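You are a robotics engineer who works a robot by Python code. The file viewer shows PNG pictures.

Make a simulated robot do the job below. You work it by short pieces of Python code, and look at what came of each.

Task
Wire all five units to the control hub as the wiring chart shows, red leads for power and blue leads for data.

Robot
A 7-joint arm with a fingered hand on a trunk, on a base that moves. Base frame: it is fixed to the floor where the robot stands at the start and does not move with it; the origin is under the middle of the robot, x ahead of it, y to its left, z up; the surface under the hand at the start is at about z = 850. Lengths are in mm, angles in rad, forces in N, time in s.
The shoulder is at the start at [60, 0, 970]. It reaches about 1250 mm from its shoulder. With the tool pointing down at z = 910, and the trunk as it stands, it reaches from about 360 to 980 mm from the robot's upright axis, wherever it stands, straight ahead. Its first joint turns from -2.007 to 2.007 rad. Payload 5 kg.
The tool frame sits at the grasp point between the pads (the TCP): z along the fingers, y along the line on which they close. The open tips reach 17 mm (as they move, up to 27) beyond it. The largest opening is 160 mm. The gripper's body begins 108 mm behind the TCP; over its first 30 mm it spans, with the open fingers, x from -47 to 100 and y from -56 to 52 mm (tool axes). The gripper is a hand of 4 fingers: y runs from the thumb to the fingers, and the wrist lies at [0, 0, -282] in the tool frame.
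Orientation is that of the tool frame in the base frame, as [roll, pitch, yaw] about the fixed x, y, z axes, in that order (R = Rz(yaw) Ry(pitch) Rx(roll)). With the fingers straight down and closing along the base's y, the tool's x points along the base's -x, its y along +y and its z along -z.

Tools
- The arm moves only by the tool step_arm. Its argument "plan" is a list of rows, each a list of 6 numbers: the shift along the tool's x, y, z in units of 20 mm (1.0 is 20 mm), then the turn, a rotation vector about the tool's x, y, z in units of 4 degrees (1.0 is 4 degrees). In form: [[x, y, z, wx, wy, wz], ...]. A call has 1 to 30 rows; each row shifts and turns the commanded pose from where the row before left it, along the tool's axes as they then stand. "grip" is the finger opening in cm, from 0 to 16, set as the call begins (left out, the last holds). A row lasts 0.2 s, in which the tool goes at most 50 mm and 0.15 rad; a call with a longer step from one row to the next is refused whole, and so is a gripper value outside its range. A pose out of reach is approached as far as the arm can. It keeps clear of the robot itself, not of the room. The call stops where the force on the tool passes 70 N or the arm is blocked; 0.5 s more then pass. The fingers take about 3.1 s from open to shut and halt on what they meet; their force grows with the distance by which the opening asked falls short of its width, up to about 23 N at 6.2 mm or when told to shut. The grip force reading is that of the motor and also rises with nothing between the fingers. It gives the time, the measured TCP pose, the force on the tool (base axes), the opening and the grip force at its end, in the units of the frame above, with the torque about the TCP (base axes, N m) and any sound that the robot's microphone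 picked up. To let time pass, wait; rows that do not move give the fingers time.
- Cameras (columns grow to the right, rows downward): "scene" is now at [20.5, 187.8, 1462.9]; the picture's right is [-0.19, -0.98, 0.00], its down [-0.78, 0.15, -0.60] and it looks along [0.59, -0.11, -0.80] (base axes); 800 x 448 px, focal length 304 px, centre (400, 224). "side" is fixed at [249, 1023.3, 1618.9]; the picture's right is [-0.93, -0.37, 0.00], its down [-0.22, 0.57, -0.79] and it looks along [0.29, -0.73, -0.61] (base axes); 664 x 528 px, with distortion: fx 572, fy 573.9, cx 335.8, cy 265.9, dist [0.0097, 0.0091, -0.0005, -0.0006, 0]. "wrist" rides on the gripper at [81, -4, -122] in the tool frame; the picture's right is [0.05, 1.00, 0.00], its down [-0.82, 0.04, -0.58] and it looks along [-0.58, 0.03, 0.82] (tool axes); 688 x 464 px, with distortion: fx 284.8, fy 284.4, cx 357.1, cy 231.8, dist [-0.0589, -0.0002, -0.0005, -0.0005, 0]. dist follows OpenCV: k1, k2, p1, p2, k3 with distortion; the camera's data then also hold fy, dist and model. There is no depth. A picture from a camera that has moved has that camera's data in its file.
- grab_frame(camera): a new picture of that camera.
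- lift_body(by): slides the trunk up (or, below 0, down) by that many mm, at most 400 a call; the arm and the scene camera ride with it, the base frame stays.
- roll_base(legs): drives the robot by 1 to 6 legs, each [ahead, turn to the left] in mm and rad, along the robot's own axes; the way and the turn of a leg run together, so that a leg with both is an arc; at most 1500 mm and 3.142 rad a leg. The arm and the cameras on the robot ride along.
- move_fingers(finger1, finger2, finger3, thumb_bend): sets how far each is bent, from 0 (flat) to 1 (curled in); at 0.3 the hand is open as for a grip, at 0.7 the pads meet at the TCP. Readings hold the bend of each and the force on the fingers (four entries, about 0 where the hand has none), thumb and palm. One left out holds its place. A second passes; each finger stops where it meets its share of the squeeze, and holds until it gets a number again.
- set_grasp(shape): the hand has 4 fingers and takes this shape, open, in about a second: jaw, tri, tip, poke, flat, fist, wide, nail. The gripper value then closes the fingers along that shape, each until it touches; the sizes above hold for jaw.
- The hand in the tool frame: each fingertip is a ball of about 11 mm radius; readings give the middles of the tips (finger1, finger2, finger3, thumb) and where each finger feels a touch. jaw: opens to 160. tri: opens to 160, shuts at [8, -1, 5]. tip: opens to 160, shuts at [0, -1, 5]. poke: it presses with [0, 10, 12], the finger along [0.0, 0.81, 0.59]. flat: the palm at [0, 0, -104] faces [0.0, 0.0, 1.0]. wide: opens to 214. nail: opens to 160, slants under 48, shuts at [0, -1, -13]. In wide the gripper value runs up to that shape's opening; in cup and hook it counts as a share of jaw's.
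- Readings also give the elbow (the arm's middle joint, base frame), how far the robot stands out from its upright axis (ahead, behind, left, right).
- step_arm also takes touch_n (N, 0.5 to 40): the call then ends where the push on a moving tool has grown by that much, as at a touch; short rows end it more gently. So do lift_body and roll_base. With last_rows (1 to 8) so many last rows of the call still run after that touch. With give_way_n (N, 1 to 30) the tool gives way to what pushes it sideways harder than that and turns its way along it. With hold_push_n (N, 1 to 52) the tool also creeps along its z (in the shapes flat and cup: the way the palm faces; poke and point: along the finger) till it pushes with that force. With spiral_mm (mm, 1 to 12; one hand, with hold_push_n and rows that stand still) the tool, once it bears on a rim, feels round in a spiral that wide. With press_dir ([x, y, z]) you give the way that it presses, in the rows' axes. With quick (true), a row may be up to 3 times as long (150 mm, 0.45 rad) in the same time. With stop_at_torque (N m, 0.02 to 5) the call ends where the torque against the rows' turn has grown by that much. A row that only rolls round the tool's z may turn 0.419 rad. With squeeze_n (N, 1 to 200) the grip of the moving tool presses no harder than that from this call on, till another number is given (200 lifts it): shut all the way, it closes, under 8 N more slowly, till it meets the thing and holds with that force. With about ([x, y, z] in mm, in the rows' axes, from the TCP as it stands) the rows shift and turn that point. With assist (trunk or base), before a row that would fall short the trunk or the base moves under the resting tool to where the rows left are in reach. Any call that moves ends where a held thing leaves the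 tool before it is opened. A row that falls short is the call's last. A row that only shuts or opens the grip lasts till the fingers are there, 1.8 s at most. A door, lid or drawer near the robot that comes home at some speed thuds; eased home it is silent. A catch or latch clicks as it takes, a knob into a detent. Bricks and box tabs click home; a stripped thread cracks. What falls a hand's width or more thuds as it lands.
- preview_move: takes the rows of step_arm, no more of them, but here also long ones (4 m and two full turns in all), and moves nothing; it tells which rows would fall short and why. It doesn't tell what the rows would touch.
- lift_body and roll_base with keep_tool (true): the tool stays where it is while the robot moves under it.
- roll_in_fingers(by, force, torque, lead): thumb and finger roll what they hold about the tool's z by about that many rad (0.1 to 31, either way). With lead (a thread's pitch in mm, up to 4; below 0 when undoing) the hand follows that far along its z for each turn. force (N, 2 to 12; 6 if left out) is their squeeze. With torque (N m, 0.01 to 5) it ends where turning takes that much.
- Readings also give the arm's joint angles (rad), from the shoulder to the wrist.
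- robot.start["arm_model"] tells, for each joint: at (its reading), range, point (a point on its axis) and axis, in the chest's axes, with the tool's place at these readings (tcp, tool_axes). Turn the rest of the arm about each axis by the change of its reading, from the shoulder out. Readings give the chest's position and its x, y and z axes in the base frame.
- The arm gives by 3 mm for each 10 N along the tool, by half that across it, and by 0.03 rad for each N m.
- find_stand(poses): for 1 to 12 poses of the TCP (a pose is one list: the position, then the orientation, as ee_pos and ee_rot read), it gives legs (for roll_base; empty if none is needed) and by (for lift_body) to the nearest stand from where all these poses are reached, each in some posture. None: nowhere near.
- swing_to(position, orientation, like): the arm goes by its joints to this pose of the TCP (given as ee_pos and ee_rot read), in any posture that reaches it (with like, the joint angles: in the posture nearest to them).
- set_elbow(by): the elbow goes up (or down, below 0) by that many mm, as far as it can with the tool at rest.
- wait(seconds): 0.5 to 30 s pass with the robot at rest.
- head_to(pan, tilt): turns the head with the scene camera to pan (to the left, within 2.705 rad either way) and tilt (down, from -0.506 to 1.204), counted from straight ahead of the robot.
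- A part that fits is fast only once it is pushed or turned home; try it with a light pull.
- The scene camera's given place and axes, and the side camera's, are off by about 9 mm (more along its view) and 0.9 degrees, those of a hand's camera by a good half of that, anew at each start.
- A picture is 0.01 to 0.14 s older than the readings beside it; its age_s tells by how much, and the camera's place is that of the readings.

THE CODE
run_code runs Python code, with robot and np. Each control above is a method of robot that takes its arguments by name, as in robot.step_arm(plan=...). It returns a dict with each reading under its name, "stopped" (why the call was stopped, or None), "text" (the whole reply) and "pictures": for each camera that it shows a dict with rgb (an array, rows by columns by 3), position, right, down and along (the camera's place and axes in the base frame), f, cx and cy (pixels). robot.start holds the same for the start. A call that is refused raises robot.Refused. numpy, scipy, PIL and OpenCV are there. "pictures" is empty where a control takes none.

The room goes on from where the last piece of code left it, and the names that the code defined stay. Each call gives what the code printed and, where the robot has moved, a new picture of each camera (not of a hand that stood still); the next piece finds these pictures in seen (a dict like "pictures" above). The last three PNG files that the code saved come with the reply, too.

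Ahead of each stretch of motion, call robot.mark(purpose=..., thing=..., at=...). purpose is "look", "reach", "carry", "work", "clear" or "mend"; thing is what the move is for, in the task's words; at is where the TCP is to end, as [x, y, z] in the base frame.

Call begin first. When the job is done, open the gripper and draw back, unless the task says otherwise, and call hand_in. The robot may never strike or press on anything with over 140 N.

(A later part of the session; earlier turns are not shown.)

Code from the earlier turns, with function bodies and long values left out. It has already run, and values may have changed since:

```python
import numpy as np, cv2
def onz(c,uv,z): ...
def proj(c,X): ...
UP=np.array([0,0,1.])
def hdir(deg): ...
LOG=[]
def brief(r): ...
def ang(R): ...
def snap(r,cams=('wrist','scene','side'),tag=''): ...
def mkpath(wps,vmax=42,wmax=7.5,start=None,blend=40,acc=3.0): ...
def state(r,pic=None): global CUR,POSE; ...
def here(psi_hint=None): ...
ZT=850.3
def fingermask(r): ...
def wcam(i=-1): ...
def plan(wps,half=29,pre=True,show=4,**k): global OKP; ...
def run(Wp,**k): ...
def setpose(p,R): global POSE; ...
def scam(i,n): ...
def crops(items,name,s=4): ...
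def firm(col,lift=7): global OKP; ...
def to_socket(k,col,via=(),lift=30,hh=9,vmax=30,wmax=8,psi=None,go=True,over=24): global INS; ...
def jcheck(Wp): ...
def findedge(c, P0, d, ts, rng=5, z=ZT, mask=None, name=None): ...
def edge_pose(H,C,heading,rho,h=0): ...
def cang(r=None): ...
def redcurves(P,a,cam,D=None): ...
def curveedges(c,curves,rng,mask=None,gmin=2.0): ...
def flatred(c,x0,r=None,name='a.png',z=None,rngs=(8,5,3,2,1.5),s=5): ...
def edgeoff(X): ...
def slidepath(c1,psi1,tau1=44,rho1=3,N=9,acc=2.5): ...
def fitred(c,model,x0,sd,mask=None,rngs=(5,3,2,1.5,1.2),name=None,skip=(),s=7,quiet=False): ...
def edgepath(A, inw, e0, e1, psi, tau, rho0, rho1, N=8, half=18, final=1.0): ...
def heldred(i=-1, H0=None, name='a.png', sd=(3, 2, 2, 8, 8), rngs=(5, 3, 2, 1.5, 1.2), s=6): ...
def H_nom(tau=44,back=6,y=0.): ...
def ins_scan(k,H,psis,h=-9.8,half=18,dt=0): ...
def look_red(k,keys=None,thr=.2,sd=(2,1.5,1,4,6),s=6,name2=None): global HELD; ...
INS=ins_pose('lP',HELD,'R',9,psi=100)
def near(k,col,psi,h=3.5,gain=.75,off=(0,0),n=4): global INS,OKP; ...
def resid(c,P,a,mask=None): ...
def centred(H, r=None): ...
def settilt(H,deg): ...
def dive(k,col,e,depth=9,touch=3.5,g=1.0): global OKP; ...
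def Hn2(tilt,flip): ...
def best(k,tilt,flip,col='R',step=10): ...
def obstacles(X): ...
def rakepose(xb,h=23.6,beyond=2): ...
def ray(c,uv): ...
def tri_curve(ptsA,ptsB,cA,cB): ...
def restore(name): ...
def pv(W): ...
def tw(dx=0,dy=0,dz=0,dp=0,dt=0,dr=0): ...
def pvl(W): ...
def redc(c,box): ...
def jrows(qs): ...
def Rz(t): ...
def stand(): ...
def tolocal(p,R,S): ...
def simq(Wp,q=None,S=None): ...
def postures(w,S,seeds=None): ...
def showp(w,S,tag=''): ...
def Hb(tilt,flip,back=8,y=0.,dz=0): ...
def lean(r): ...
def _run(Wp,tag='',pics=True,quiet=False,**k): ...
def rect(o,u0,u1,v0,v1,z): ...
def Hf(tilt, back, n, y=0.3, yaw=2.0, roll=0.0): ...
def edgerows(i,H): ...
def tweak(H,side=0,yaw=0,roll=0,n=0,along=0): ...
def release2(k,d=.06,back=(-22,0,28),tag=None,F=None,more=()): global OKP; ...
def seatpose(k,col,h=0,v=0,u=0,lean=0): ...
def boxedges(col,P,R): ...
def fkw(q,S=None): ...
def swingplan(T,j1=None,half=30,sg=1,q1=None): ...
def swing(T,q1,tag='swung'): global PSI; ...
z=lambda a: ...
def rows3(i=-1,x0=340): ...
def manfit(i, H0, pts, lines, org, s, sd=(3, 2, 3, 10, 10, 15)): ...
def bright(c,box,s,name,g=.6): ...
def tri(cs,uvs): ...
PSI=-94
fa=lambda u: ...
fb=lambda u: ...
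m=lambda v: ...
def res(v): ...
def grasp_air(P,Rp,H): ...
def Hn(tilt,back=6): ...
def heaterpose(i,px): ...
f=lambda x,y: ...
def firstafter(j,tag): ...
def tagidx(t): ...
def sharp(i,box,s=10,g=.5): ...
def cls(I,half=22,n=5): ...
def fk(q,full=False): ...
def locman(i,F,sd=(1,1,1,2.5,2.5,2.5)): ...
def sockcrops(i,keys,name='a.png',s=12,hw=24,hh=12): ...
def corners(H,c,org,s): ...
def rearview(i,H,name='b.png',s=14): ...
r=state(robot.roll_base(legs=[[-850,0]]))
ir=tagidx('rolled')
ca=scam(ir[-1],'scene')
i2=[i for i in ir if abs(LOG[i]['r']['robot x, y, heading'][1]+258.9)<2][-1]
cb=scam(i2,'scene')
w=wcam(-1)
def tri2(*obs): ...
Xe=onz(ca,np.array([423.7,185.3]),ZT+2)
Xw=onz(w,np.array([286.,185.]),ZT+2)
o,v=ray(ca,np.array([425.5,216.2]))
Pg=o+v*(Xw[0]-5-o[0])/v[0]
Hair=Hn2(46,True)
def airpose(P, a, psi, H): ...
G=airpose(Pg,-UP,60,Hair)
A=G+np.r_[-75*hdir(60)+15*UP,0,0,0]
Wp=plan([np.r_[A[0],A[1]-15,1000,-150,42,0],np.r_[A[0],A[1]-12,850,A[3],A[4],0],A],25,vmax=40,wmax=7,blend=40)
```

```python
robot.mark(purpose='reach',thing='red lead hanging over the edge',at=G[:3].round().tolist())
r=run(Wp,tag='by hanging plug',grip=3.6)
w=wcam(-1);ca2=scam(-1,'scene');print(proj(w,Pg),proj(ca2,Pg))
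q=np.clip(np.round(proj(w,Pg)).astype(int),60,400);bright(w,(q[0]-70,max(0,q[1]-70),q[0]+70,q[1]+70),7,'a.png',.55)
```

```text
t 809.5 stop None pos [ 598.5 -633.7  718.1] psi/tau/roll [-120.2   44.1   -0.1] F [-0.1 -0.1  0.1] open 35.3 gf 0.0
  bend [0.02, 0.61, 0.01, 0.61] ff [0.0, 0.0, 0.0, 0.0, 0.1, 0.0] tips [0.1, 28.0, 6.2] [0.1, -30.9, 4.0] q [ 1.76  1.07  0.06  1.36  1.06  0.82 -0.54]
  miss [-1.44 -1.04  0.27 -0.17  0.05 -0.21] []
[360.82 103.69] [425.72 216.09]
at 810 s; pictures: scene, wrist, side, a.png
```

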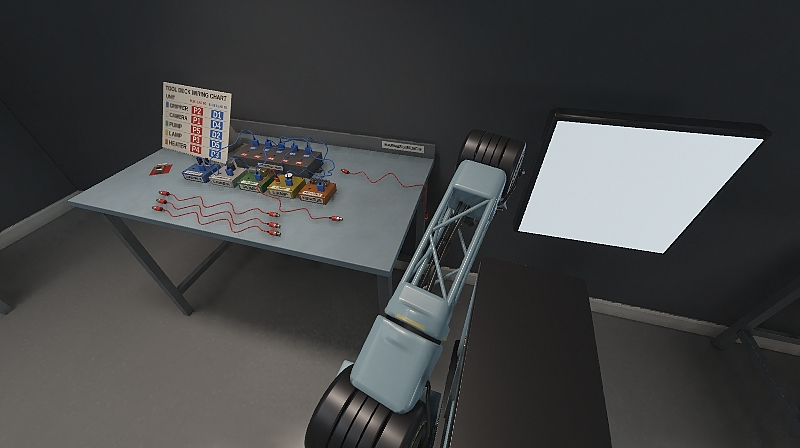

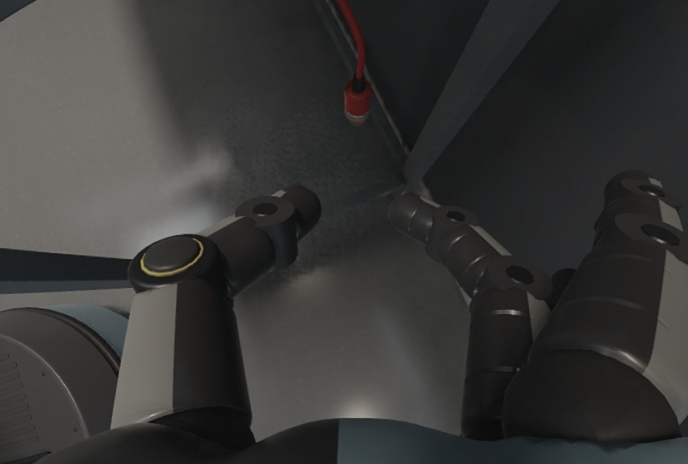

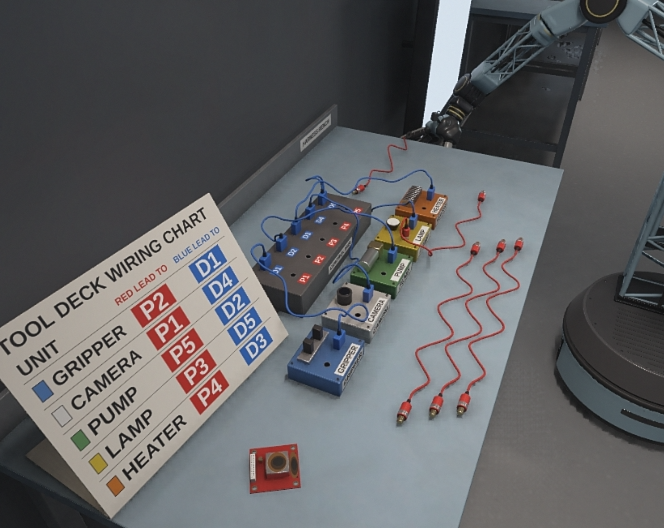

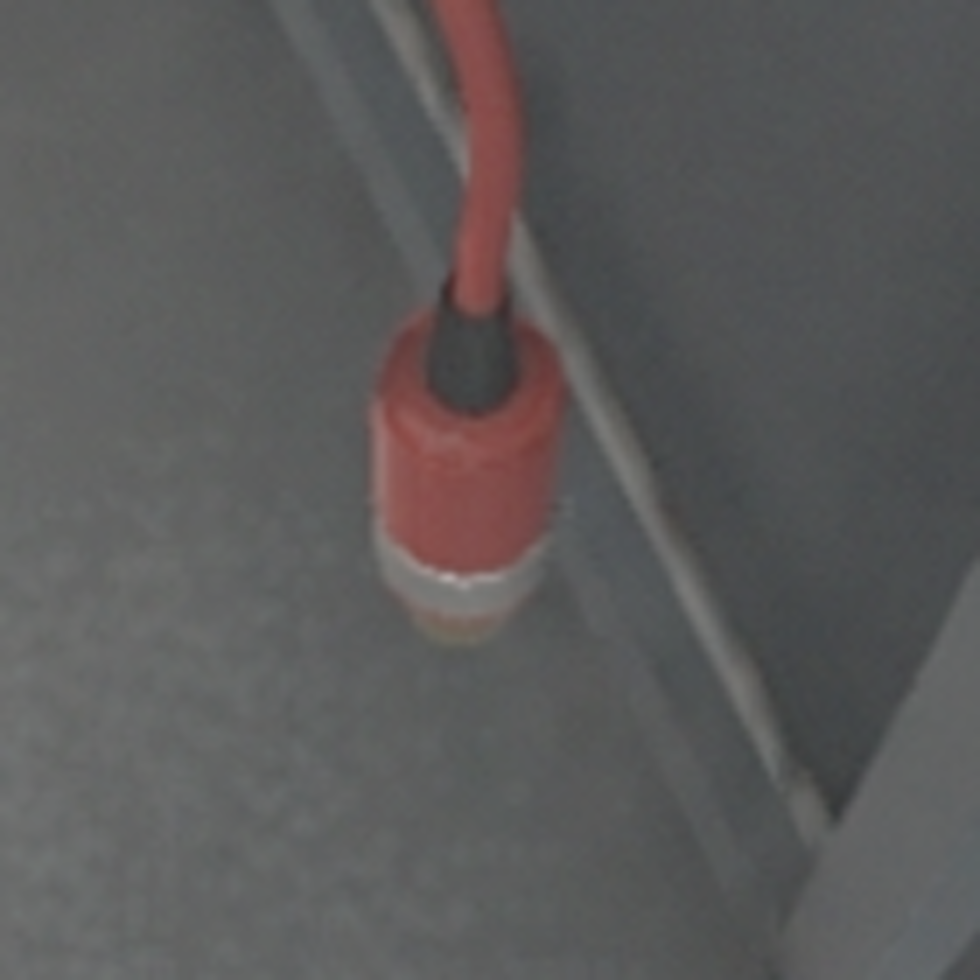

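```python
Xt,er=tri2((w,(291+467/7-.43,34+460/7-.43)),(ca2,(425.6,216.0)));print(Xt,er)
def airm(v): 
    a=np.array([v[3],v[4],-57.3]);return v[:3],a/np.linalg.norm(a)
v=fitred(w,airm,np.r_[Xt,0,0],[4,4,4,8,8],mask=fingermask(CUR),name='a.png',rngs=(5,3,2,1.5),s=9,skip=('ringside',));print(v)
crops([(ca2,(410,195,440,230))],'b.png',s=20);print((proj(ca2,v[:3]+np.outer([-14,0,14,24],airm(v)[1]))-[410,195]+.5)*20)
```

```text
[ 636.19 -564.44  696.2 ] [1.0, 1.0]
red fit [ 637.2  -563.11  693.36    0.55   -0.23] n 97 err 0.23
[ 637.2  -563.11  693.36    0.55   -0.23]
[[316.16 383.9 ]
 [313.07 432.7 ]
 [310.01 480.82]
 [307.86 514.78]]
at 810 s; pictures: a.png, b.png
```

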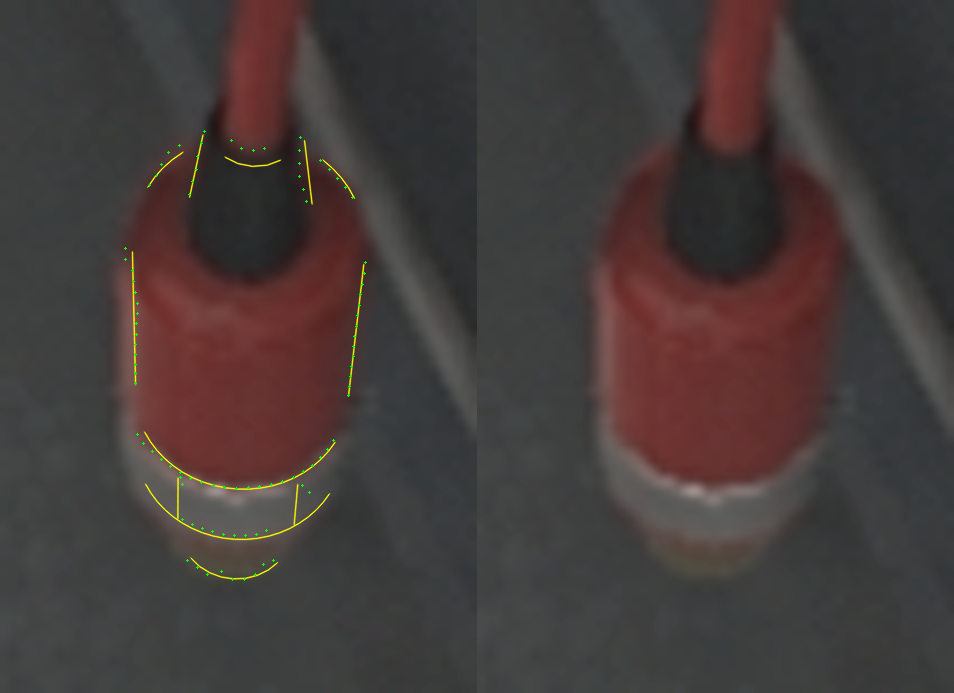

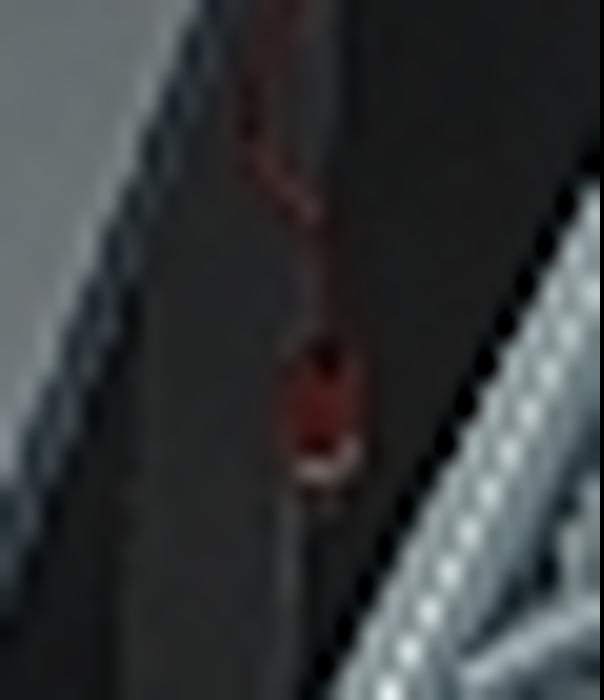

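```python
IW1=len(LOG)-1;Pg=np.array([636.8,-563.6,694.7]);Hair=(np.array([0,-1.2,4.7])+6.5*Hn2(46,True)[1][:,0],Hn2(46,True)[1])
G=airpose(Pg,-UP,60,Hair);print(G,cls(G,29,3));OKP=True
r=run(mkpath([G],vmax=18,acc=2.5),tag='around plug')
w2=wcam(-1);v2=fitred(w2,airm,np.r_[Pg,0,0],[3,3,3,8,8],mask=fingermask(CUR),name='a.png',rngs=(6,4,2,1.5),s=9,skip=('ringside',))
```

```text
[ 636.21 -567.03  704.58 -120.     44.      0.  ] [(20.0, 'table', 'cam'), (119.3, 'wall', 'f1'), (163.8, 'board', 'f1')]
t 812.2 stop None pos [ 637.4 -567.8  705.1] psi/tau/roll [-119.7   43.9    0.4] F [-0.1  0.2 -0.4] open 35.3 gf 0.1
  bend [0.02, 0.61, 0.01, 0.61] ff [0.1, 0.1, 0.0, 0.0, 0.0, 0.0] tips [0.1, 28.0, 6.2] [0.1, -30.9, 4.0] q [ 1.66  1.13  0.05  1.25  1.07  0.78 -0.47]
  miss [ 0.8  -0.52  0.56  0.4  -0.04  0.25] []
red fit [ 636.52 -563.46  695.11   -0.33    0.32] n 95 err 0.22
at 812 s; pictures: scene, wrist, side, a.png
```

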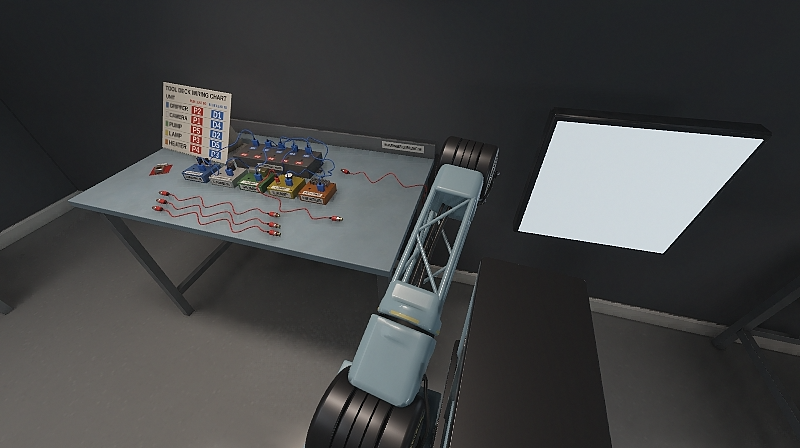

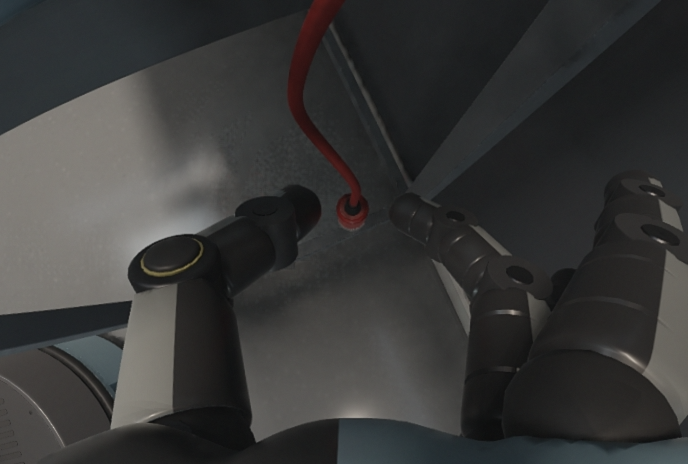

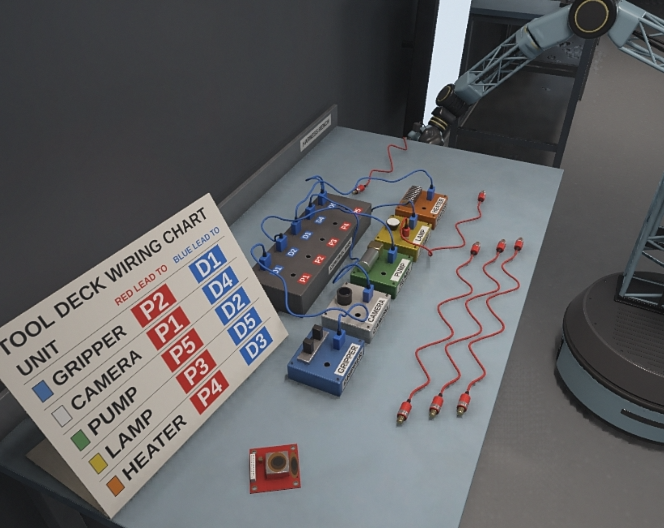

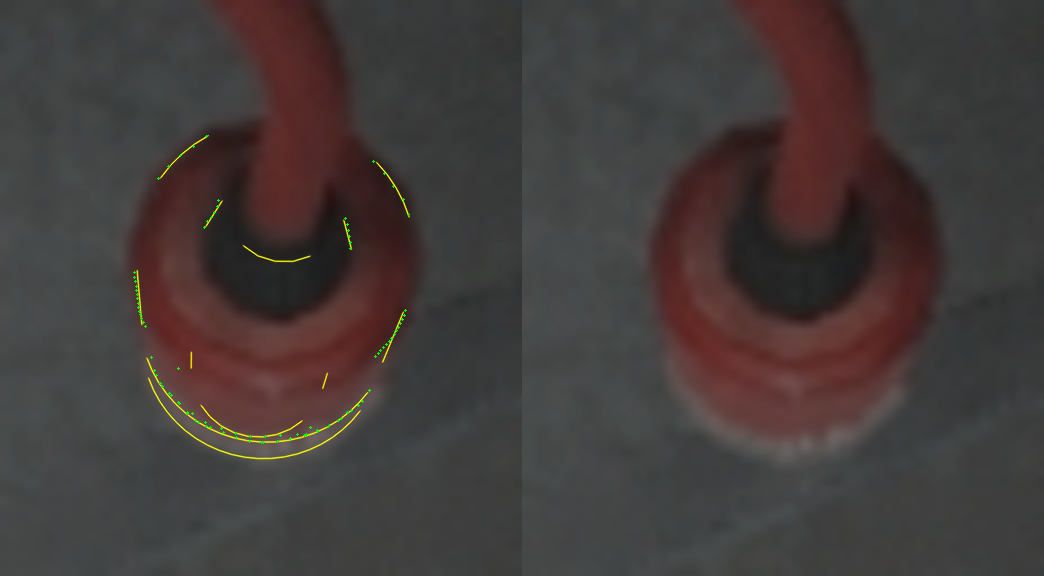

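```python
p,R=POSE;Pt=R.T@(v2[:3]-p);at=R.T@airm(v2)[1];mid=np.array([0.1,-1.45,4.7]);n=np.cross(at,[0,1.,0]);n/=np.linalg.norm(n)
print(Pt,at,'along',(Pt-mid)@at,'n',(Pt-mid)@n,'side',(Pt-mid)[1])
dn=(Pt-mid)@n
if abs(dn)>.6:
    b=here();OKP=True;d=np.r_[R@n*dn,0,0,0];r=run(np.array([b,b+.7*d,b+1.1*d]),pics=False)
r=state(robot.step_arm(plan=[[0]*6]*3,grip=0,squeeze_n=7));brief(r);print(r.get('touch'));snap(r,cams=('wrist',),tag='pinched')
HELD=heldred(-1,Hair,sd=(1,2,2,5,6),s=9)
```

```text
[-4.56 -2.49  9.51] [-0.69 -0.01  0.72] along 6.712389408629257 n 0.02722469417942148 side -1.037797949843908
t 814.4 stop None pos [ 637.5 -568.   705.6] psi/tau/roll [-119.7   43.9    0.4] F [ 0.05 -0.03 -0.01] open 14.6 gf 7.0
  bend [0.19, 0.67, 0.19, 0.66] ff [0.0, 5.5, 0.0, 0.0, 5.5, 0.1] tips [-0.5, 16.3, 5.8] [-0.1, -18.9, 4.3] q [ 1.66  1.13  0.05  1.25  1.07  0.78 -0.47]
[None, [1.2, 8.0, 7.2], None, [0.6, -8.1, 5.1]]
red fit [-0.08 -0.03 -0.25  1.02  0.74] n 39 err 0.21
held [-4.67 -1.26  9.08] axis [-0.7  -0.02  0.71] tilt 45.3 yaw -1.0 tips [array([ -5.6, -17.5,   0.7]), array([-6.3, 17.8, -0.1])]
at 814 s; pictures: scene, wrist, side, a.png
```

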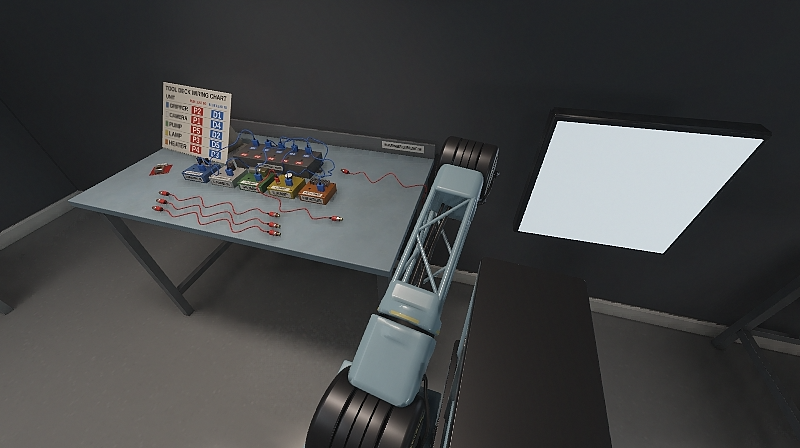

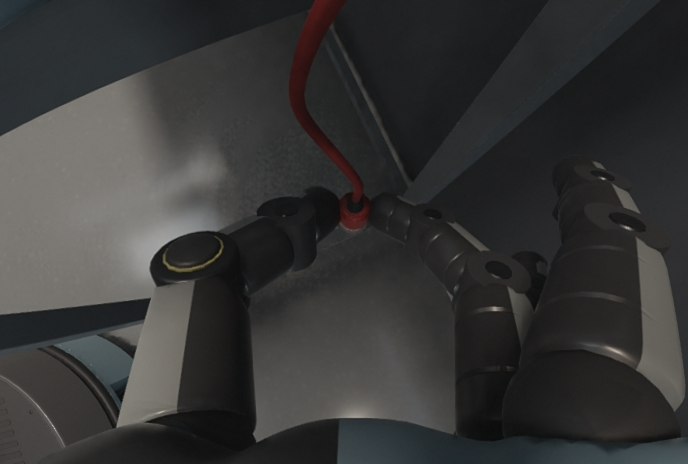

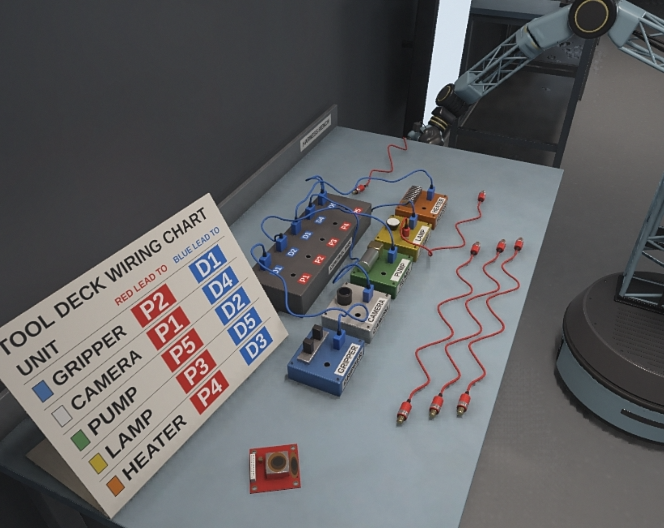

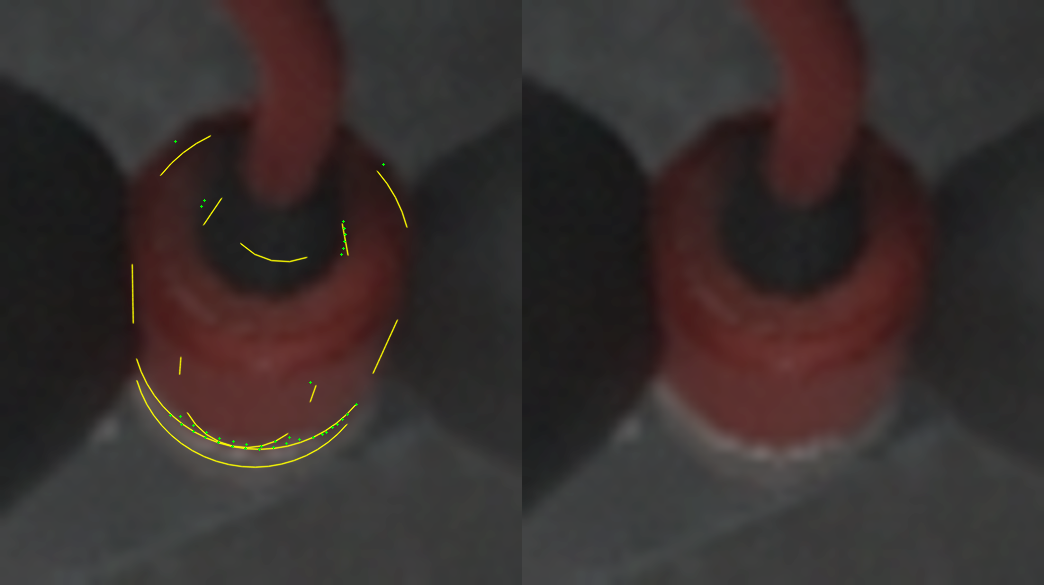

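```python
robot.mark(purpose='carry',thing='red lead to the heater power socket',at=[476,-129,915])
r=firm('R',8);cang()
h=here()
Wp=plan([h+[-4,-28,45,0,0,0],h+[-20,-35,200,-10,0,0],np.r_[530,-610,1050,-180,40,0]],18,vmax=36,wmax=7,blend=40)
r=run(Wp,tag='lifted');cang()
HELD=heldred(-1,settilt(HELD,42),sd=(1,2,1.5,5,8),s=9)
```

```text
t 817.0 stop None pos [ 638.2 -569.1  712.3] psi/tau/roll [-119.7   43.9    0.4] F [-0.14  0.08 -0.14] open 131.6 gf 18.7
  bend [0.02, 0.68, 0.04, 0.66] ff [0.0, 18.9, 0.0, 0.1, 19.1, 0.1] tips [0.2, 15.0, 5.6] [0.1, -17.8, 2.0] q [ 1.66  1.12  0.05  1.26  1.07  0.79 -0.46]
[None, [0.4, 7.9, 6.5], None, [1.4, -9.2, 3.7]]
contact [([0.2, -7.1, 0.9], 7.4), ([1.3, 8.6, 1.7], 14.0)] ff [0.0, 18.9, 0.0, 0.1, 19.1, 0.1] F [-1.0, 0.2, 0.4] z 712.3 gap 32.8
clear: table/cam 22.3@0, table/nail 30.9@5, table/thumb 33.5@5, table/body 43.0@0
16 rows; every row is in reach
t 821.4 stop None pos [ 532.8 -607.  1048.7] psi/tau/roll [179.7  39.8  -0. ] F [-0.4  0.3 -0.4] open 132.4 gf 18.3
  bend [0.01, 0.68, 0.02, 0.66] ff [0.1, 18.7, 0.0, 0.1, 18.9, 0.1] tips [0.2, 15.0, 5.6] [0.1, -17.8, 2.0] q [ 1.07  0.4  -0.51  1.82  0.65  0.32  1.01]
  miss [ 2.9   3.85 -0.75 -0.23 -0.18 -0.2 ] []
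contact [([0.7, -7.1, 0.4], 6.5), ([1.1, 8.3, 3.7], 24.9)] ff [0.1, 18.7, 0.0, 0.1, 18.9, 0.1] F [-0.4, 0.3, -0.4] z 1048.7 gap 32.8
red fit [-0.08 -0.18  1.59 -0.36 -1.53] n 42 err 0.17
held [-3.65 -1.04 10.07] axis [-0.73 -0.01  0.69] tilt 43.5 yaw -0.7 tips [array([ -6.1, -16. ,  -0.6]), array([-8.1, 16.8, -3.3])]
at 822 s; pictures: scene, wrist, side, a.png
```

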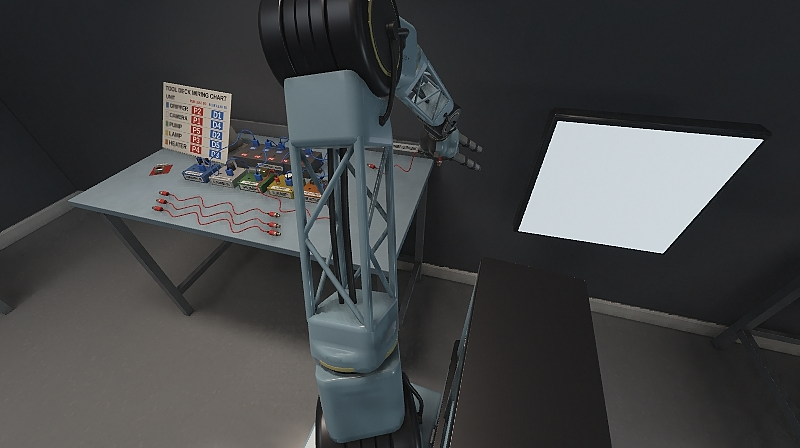

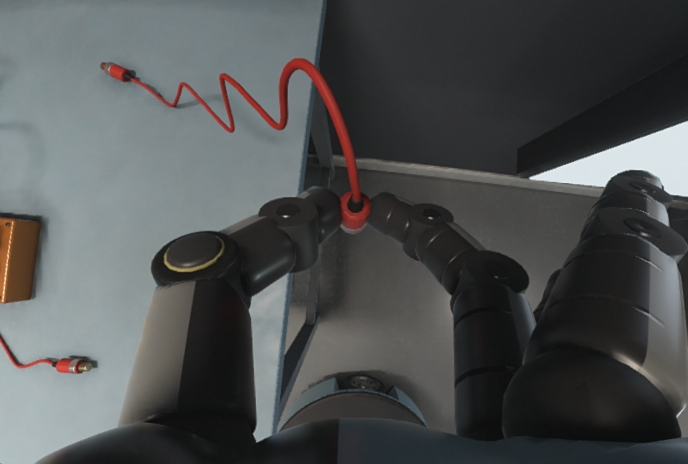

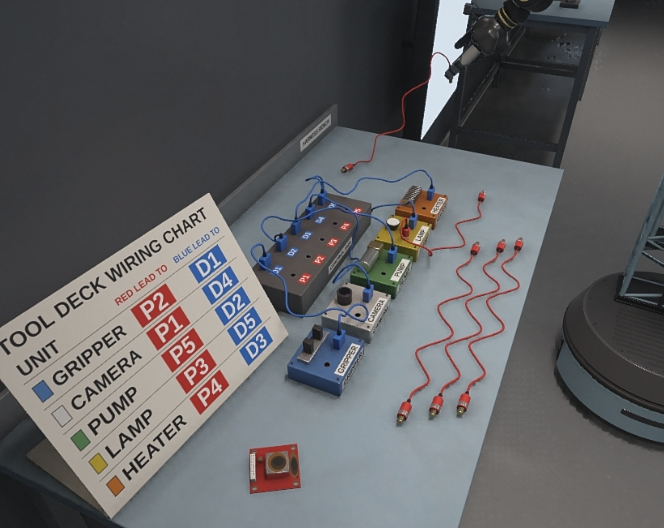

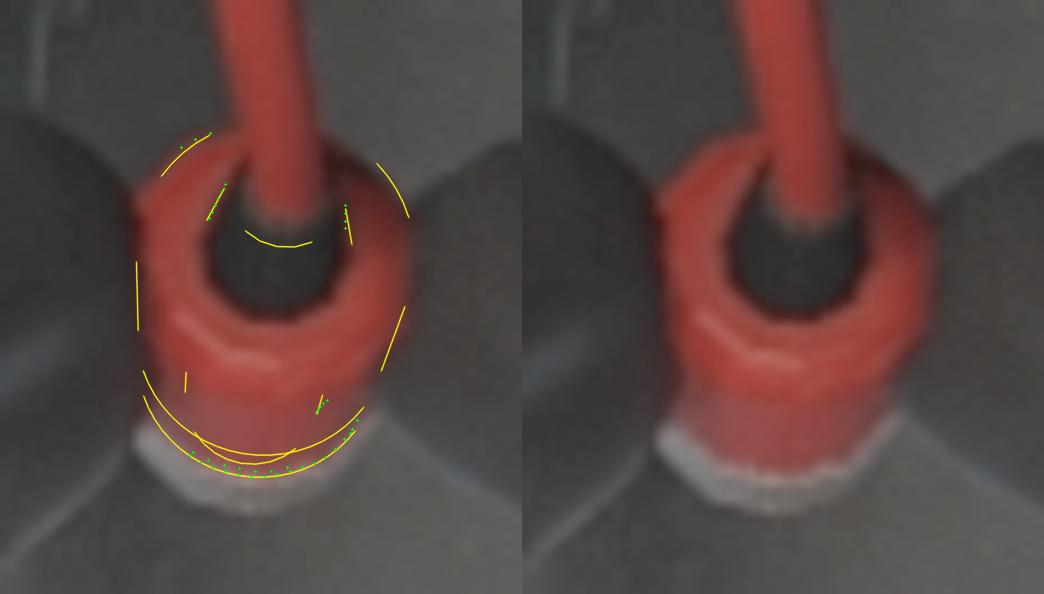

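```python
HELD=heldred(-1,centred(settilt(HELD,35)),sd=(1,2,1.0,5,8),s=9)
ins_scan('hP',HELD,[-35,-30,-25,-20,-15]);ins_scan('hP',settilt(HELD,44),[-30,-25,-20])
```

```text
red fit [-0.44 -0.53  0.98 -0.79 -2.41] n 38 err 0.41
held [-4.21 -0.44  8.82] axis [-0.79  0.    0.61] tilt 37.4 yaw 0.1 tips [array([ -5.4, -15.4,   0.1]), array([-7.6, 17.3, -2.8])]
hP -35 [-215.   53.   -0.] [(1.9, 'feat h', 'nail'), (5.1, 'unit h', 'nail'), (6.7, 'plug lD', 'thumb')]
hP -30 [-210.   53.   -0.] [(3.1, 'feat h', 'nail'), (5.1, 'unit h', 'nail'), (7.4, 'plug lD', 'thumb')]
hP -25 [-205.   53.   -0.] [(5.1, 'feat h', 'nail'), (5.1, 'unit h', 'nail'), (6.5, 'plug hD', 'f2')]
hP -20 [-200.   53.   -0.] [(4.2, 'plug hD', 'f2'), (5.1, 'unit h', 'nail'), (7.4, 'feat h', 'nail')]
hP -15 [-195.   53.   -0.] [(2.1, 'plug hD', 'f2'), (5.1, 'unit h', 'nail'), (9.7, 'feat h', 'nail')]
hP -30 [-210.   46.   -0.] [(3.4, 'feat h', 'nail'), (4.5, 'unit h', 'nail'), (8.0, 'plug hD', 'f2')]
hP -25 [-205.   46.   -0.] [(4.5, 'unit h', 'nail'), (5.4, 'feat h', 'nail'), (5.9, 'plug hD', 'f2')]
hP -20 [-200.   46.   -0.] [(3.7, 'plug hD', 'f2'), (4.5, 'unit h', 'nail'), (7.6, 'feat h', 'nail')]
at 822 s; pictures: a.png
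```

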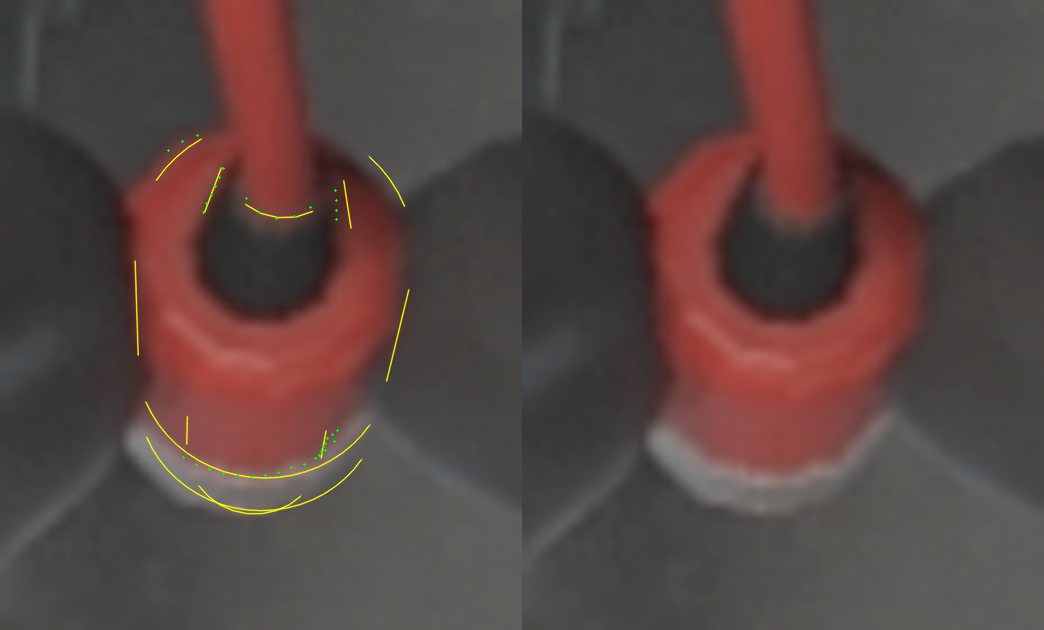

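```python
HELD=tweak(HELD,side=-.65)
r=state(robot.roll_base(legs=[[520,0]]));brief(r);lean(r);print(r['robot x, y, heading'],here())
snap(r,tag='rolled')
Wp=to_socket('hP','R',via=[np.r_[490,-125,1020,-203,50,0]],lift=0,go=False,over=40,psi=-26,hh=11);jcheck(Wp)
```

```text
t 825.8 stop None pos [ 596.7 -107.  1048.6] psi/tau/roll [178.   39.8   0. ] F [ 0.1 -0.2 -0.2] open 132.4 gf 18.7
  bend [0.01, 0.68, 0.02, 0.66] ff [0.1, 18.8, 0.0, 0.0, 18.8, 0.0] tips [0.2, 15.0, 5.6] [0.1, -17.8, 2.0] q [ 1.07  0.4  -0.51  1.82  0.65  0.32  1.01]
[-208.1, -139.1, 1.439] [ 596.34 -106.55 1047.55 -181.85   39.81   -0.11]
ins [ 472.14 -128.33  930.94 -206.     52.59   -0.13] [(np.float64(5.2), 'unit h', 'nail'), (np.float64(5.3), 'feat h', 'nail'), (np.float64(8.0), 'plug hD', 'f2'), (np.float64(9.6), 'plug lD', 'thumb')]
clear: plug hD/f2 14.8@9, feat h/nail 22.9@9, feat h/thumb 25.9@9, plug lD/thumb 29.8@9
9 rows; would fall short: row 4, 5, 6, 7, 8, 9 (row 4: the arm would meet the robot's body; short by 21.0 mm and 0.07 rad; another posture of the arm reaches the last pose; with assist the robot looks for a place from which the rows are in reach)
joint margins [0.   0.56 2.08 0.44 1.7  1.69 0.  ] j2min 0.24 ikerr 0.268 end [ 1.09  0.35 -0.39  2.12 -1.04  0.15  3.  ]
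at 826 s; pictures: scene, wrist, side
```

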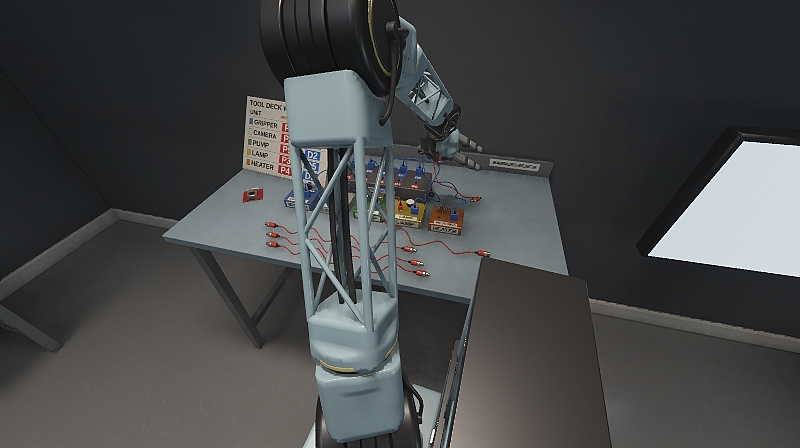

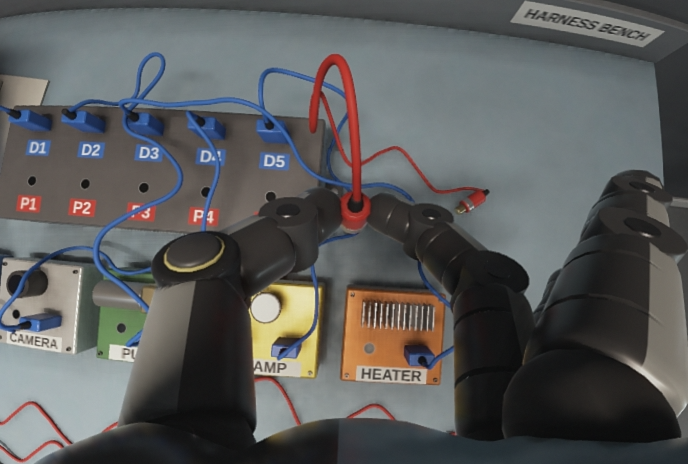

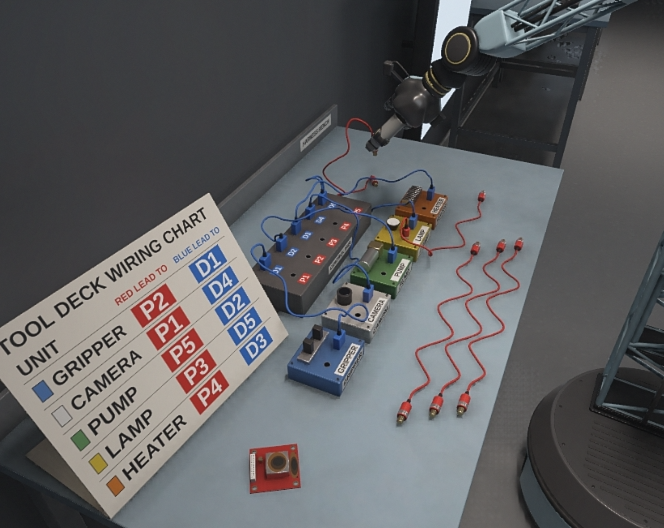

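```python
h=here();best_=None
for nm,vs in {'tilt first':[np.r_[520,-115,1045,-182,56,0],np.r_[485,-125,1010,-200,55,0]],
              'tilt, near':[np.r_[490,-120,1035,-184,54,0],np.r_[475,-128,1000,-200,54,0]],
              'together':[np.r_[530,-118,1040,-190,50,0],np.r_[480,-126,1010,-202,54,0]]}.items():
    W=mkpath(vs+[INS+z(48),INS+z(8),INS],vmax=22,wmax=5,blend=20);Q,E=simq(W);print(nm,len(W),pv(W)[:200],np.round(Q[-1],2),'%.3f'%E.max())
```

```text
tilt first 14 every row is in reach [ 1.63  0.39  0.32  2.28  0.97 -0.64  0.97] 0.000
tilt, near 15 every row is in reach [ 1.59  0.39  0.28  2.28  0.97 -0.63  0.98] 0.000
together 13 every row is in reach [ 1.14  0.38 -0.23  2.28  0.86 -0.49  1.19] 0.000
at 826 s; pictures: scene, wrist, side
```

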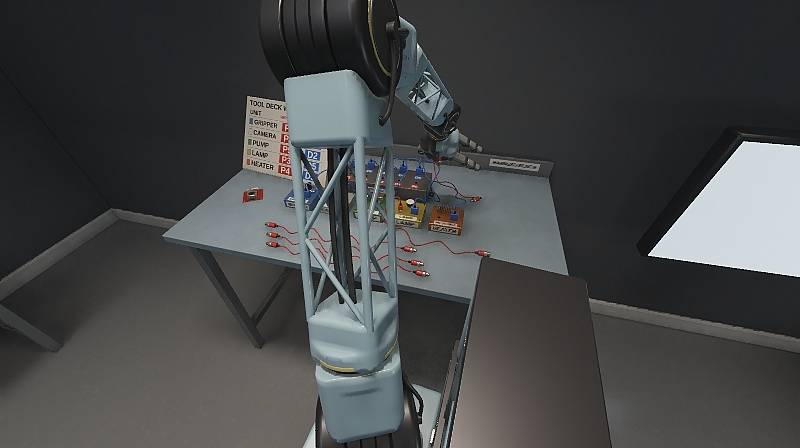

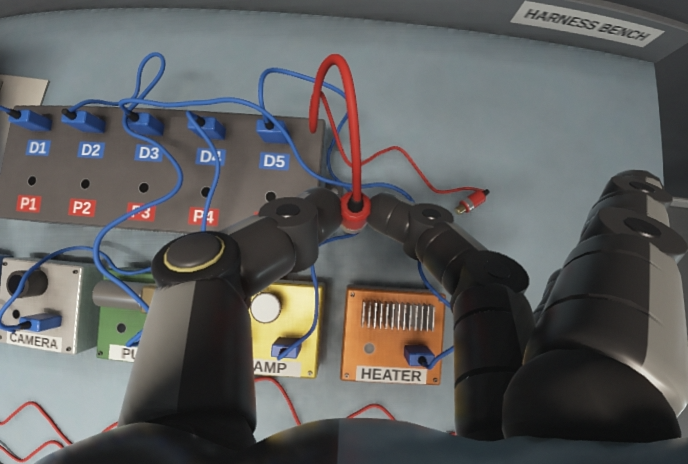

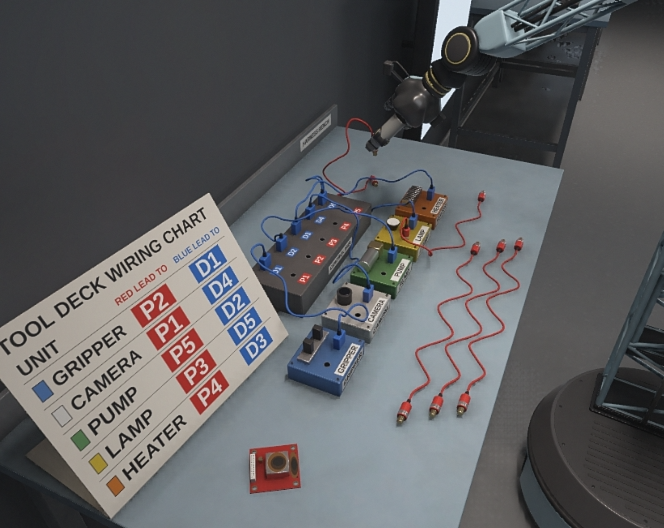

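```python
W=mkpath([np.r_[520,-115,1045,-182,56,0],np.r_[485,-125,1010,-200,55,0],INS+z(48),INS+z(8)],vmax=24,wmax=5,blend=20)
W=np.vstack([W]+[INS+z(k) for k in(4.5,2,.6,0)]);OKP=True
robot.mark(purpose='carry',thing='red lead to the heater power socket',at=INS[:3].round().tolist())
r=run(W,tag='hover hP');cang()
e=look_red('hP',name2='b.png',sd=(1,1.5,1,4,8))
```

```text
t 831.4 stop None pos [ 473.8 -130.1  931.3] psi/tau/roll [154.2  52.5   0.1] F [0.5 0.9 0.6] open 132.1 gf 18.9
  bend [0.01, 0.68, 0.02, 0.66] ff [0.1, 18.6, 0.0, 0.1, 18.6, 0.0] tips [0.2, 15.0, 5.6] [0.1, -17.8, 2.0] q [ 1.58  0.38  0.28  2.28  0.97 -0.62  0.98]
  miss [ 3.32  0.41  1.94  0.25 -0.13  0.18] []
contact [([0.0, -7.0, 0.7], 5.7), ([0.9, 8.6, 3.2], 21.1)] ff [0.1, 18.6, 0.0, 0.1, 18.6, 0.0] F [0.5, 0.9, 0.6] z 931.3 gap 32.8
locate [ 3.71 -0.52 -0.07 -0.1  -0.4  -0.97] {'P4': (np.float64(0.07), [-0.1, -0.0]), 'P5': (np.float64(0.06), [0.1, 0.1]), 'hP': (np.float64(0.19), [0.1, -0.4])}
red fit [0.54 0.1  0.03 0.75 0.6 ] n 57 err 0.44
held [-4.64 -1.25  9.13] axis [-0.8  -0.01  0.6 ] tilt 36.8 yaw -0.6 tips [array([ -6.2, -16.2,   0.1]), array([-7.9, 16.6, -2.9])]
tip rel. socket (u,v,h) [ 2.27 -2.46 12.76] lean u,v [-0.46  0.82] yaw -22.4
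at 831 s; pictures: scene, wrist, side, b.png, a.png
```

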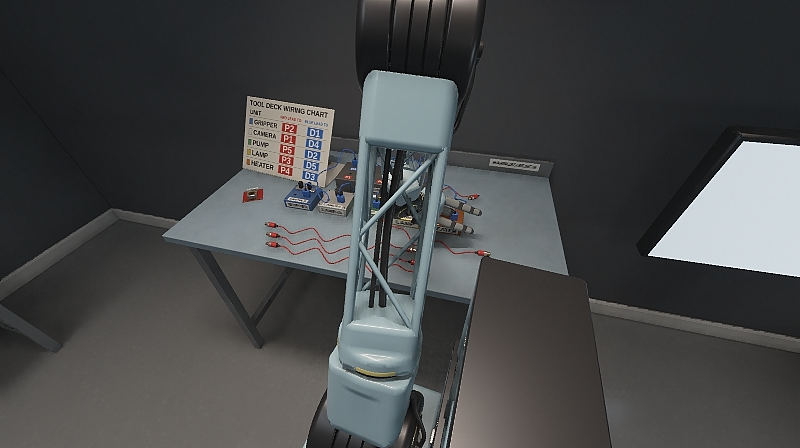

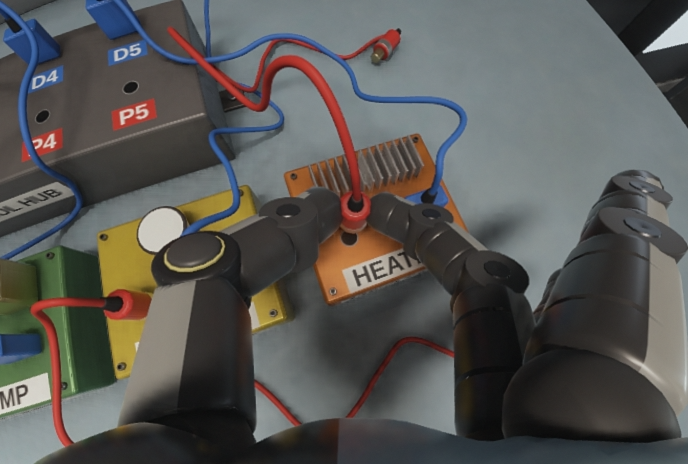

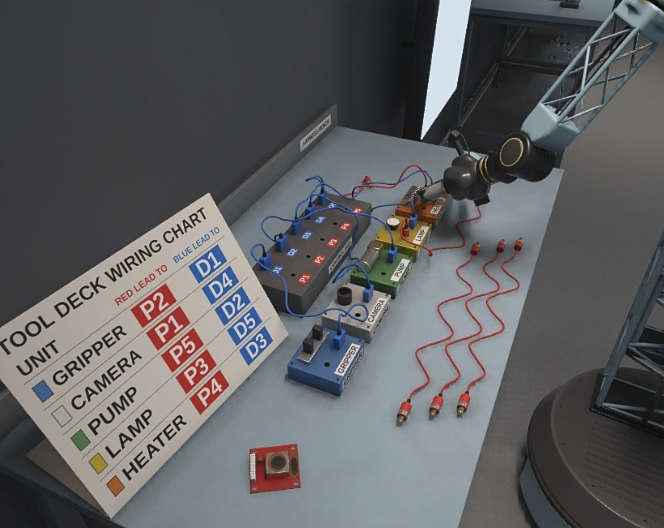

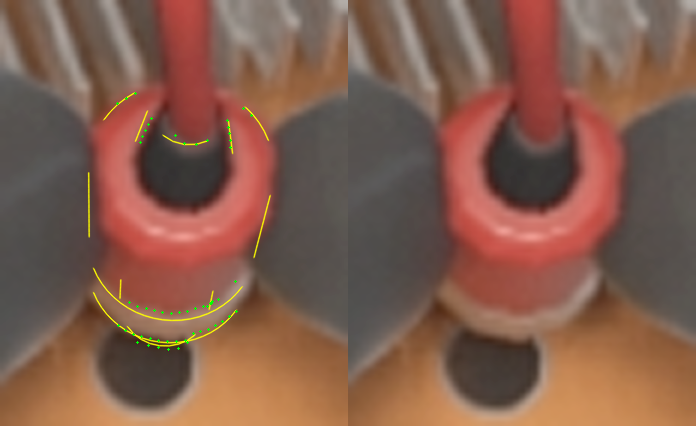

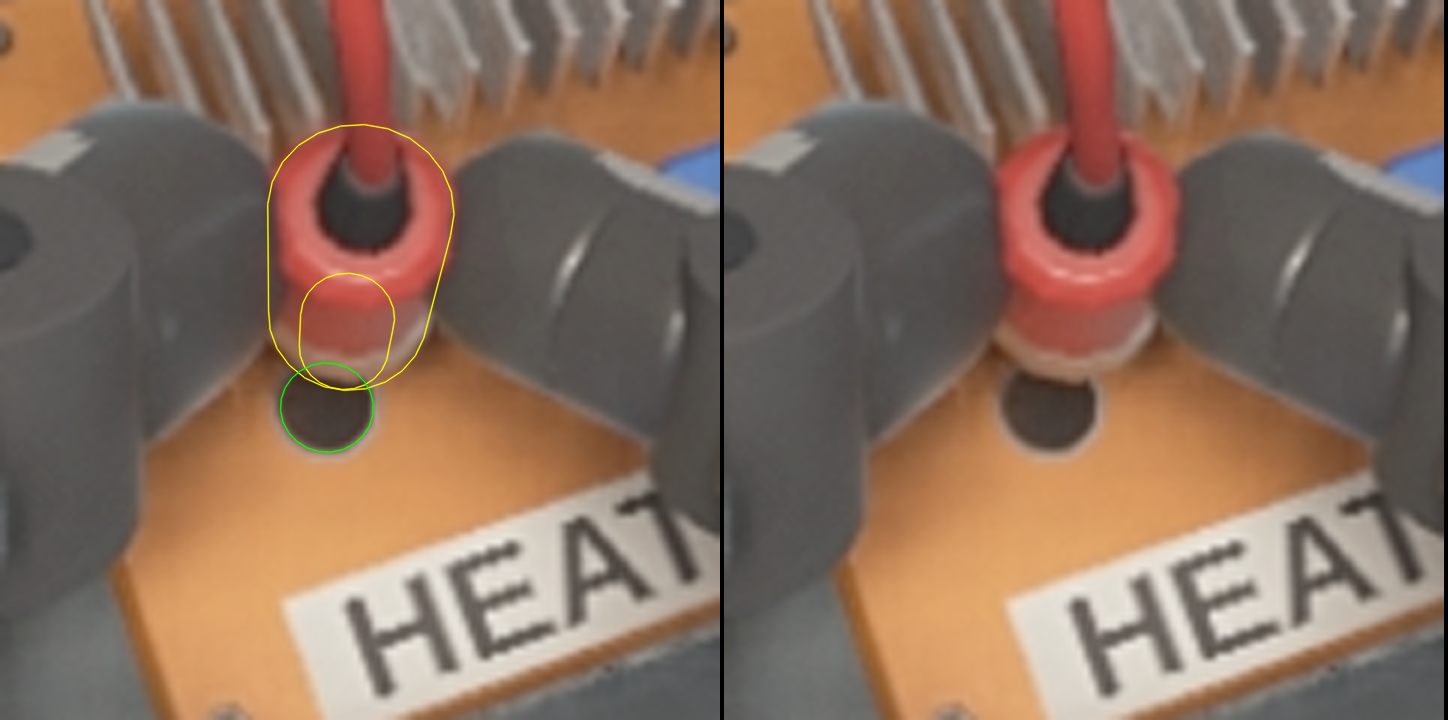

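```python
import inspect
r=near('hP','R',psi=-26); print(r['force'])
e=look_red('hP')
```

```text
correction [-1.8  2.3 -8.7 -0.3  0.7  0.6] [(np.float64(5.5), 'feat h', 'nail'), (np.float64(6.0), 'unit h', 'nail'), (np.float64(7.4), 'plug hD', 'f2')]
t 832.4 stop None pos [ 472.  -126.1  921.9] psi/tau/roll [153.8  53.4   0.5] F [-0.4  0.3 -0.3] open 132.1 gf 18.0
  bend [0.01, 0.68, 0.02, 0.66] ff [0.0, 18.6, 0.0, 0.0, 18.6, 0.0] tips [0.2, 15.0, 5.6] [0.1, -17.8, 2.0] q [ 1.57  0.41  0.28  2.29  0.96 -0.67  1.  ]
  miss [ 0.96  1.81 -0.31 -0.22  0.23 -0.09] []
[-0.4, 0.3, -0.3]
locate [ 2.06 -0.59 -0.04  0.32  0.52  1.8 ] {'P4': (np.float64(0.05), [-0.0, -0.0]), 'P5': (np.float64(0.06), [0.1, -0.0])}
red fit [ 0.91 -0.18  0.32 -0.6   0.36] n 60 err 0.48
held [-5.2  -1.02  9.91] axis [-0.8  -0.    0.59] tilt 36.4 yaw -0.0 tips [array([ -6.9, -16. ,  -0.3]), array([-9. , 16.8, -3.2])]
tip rel. socket (u,v,h) [ 0.73 -0.87  2.65] lean u,v [-0.3  -0.42] yaw -23.0
at 832 s; pictures: scene, wrist, side, a.png
```

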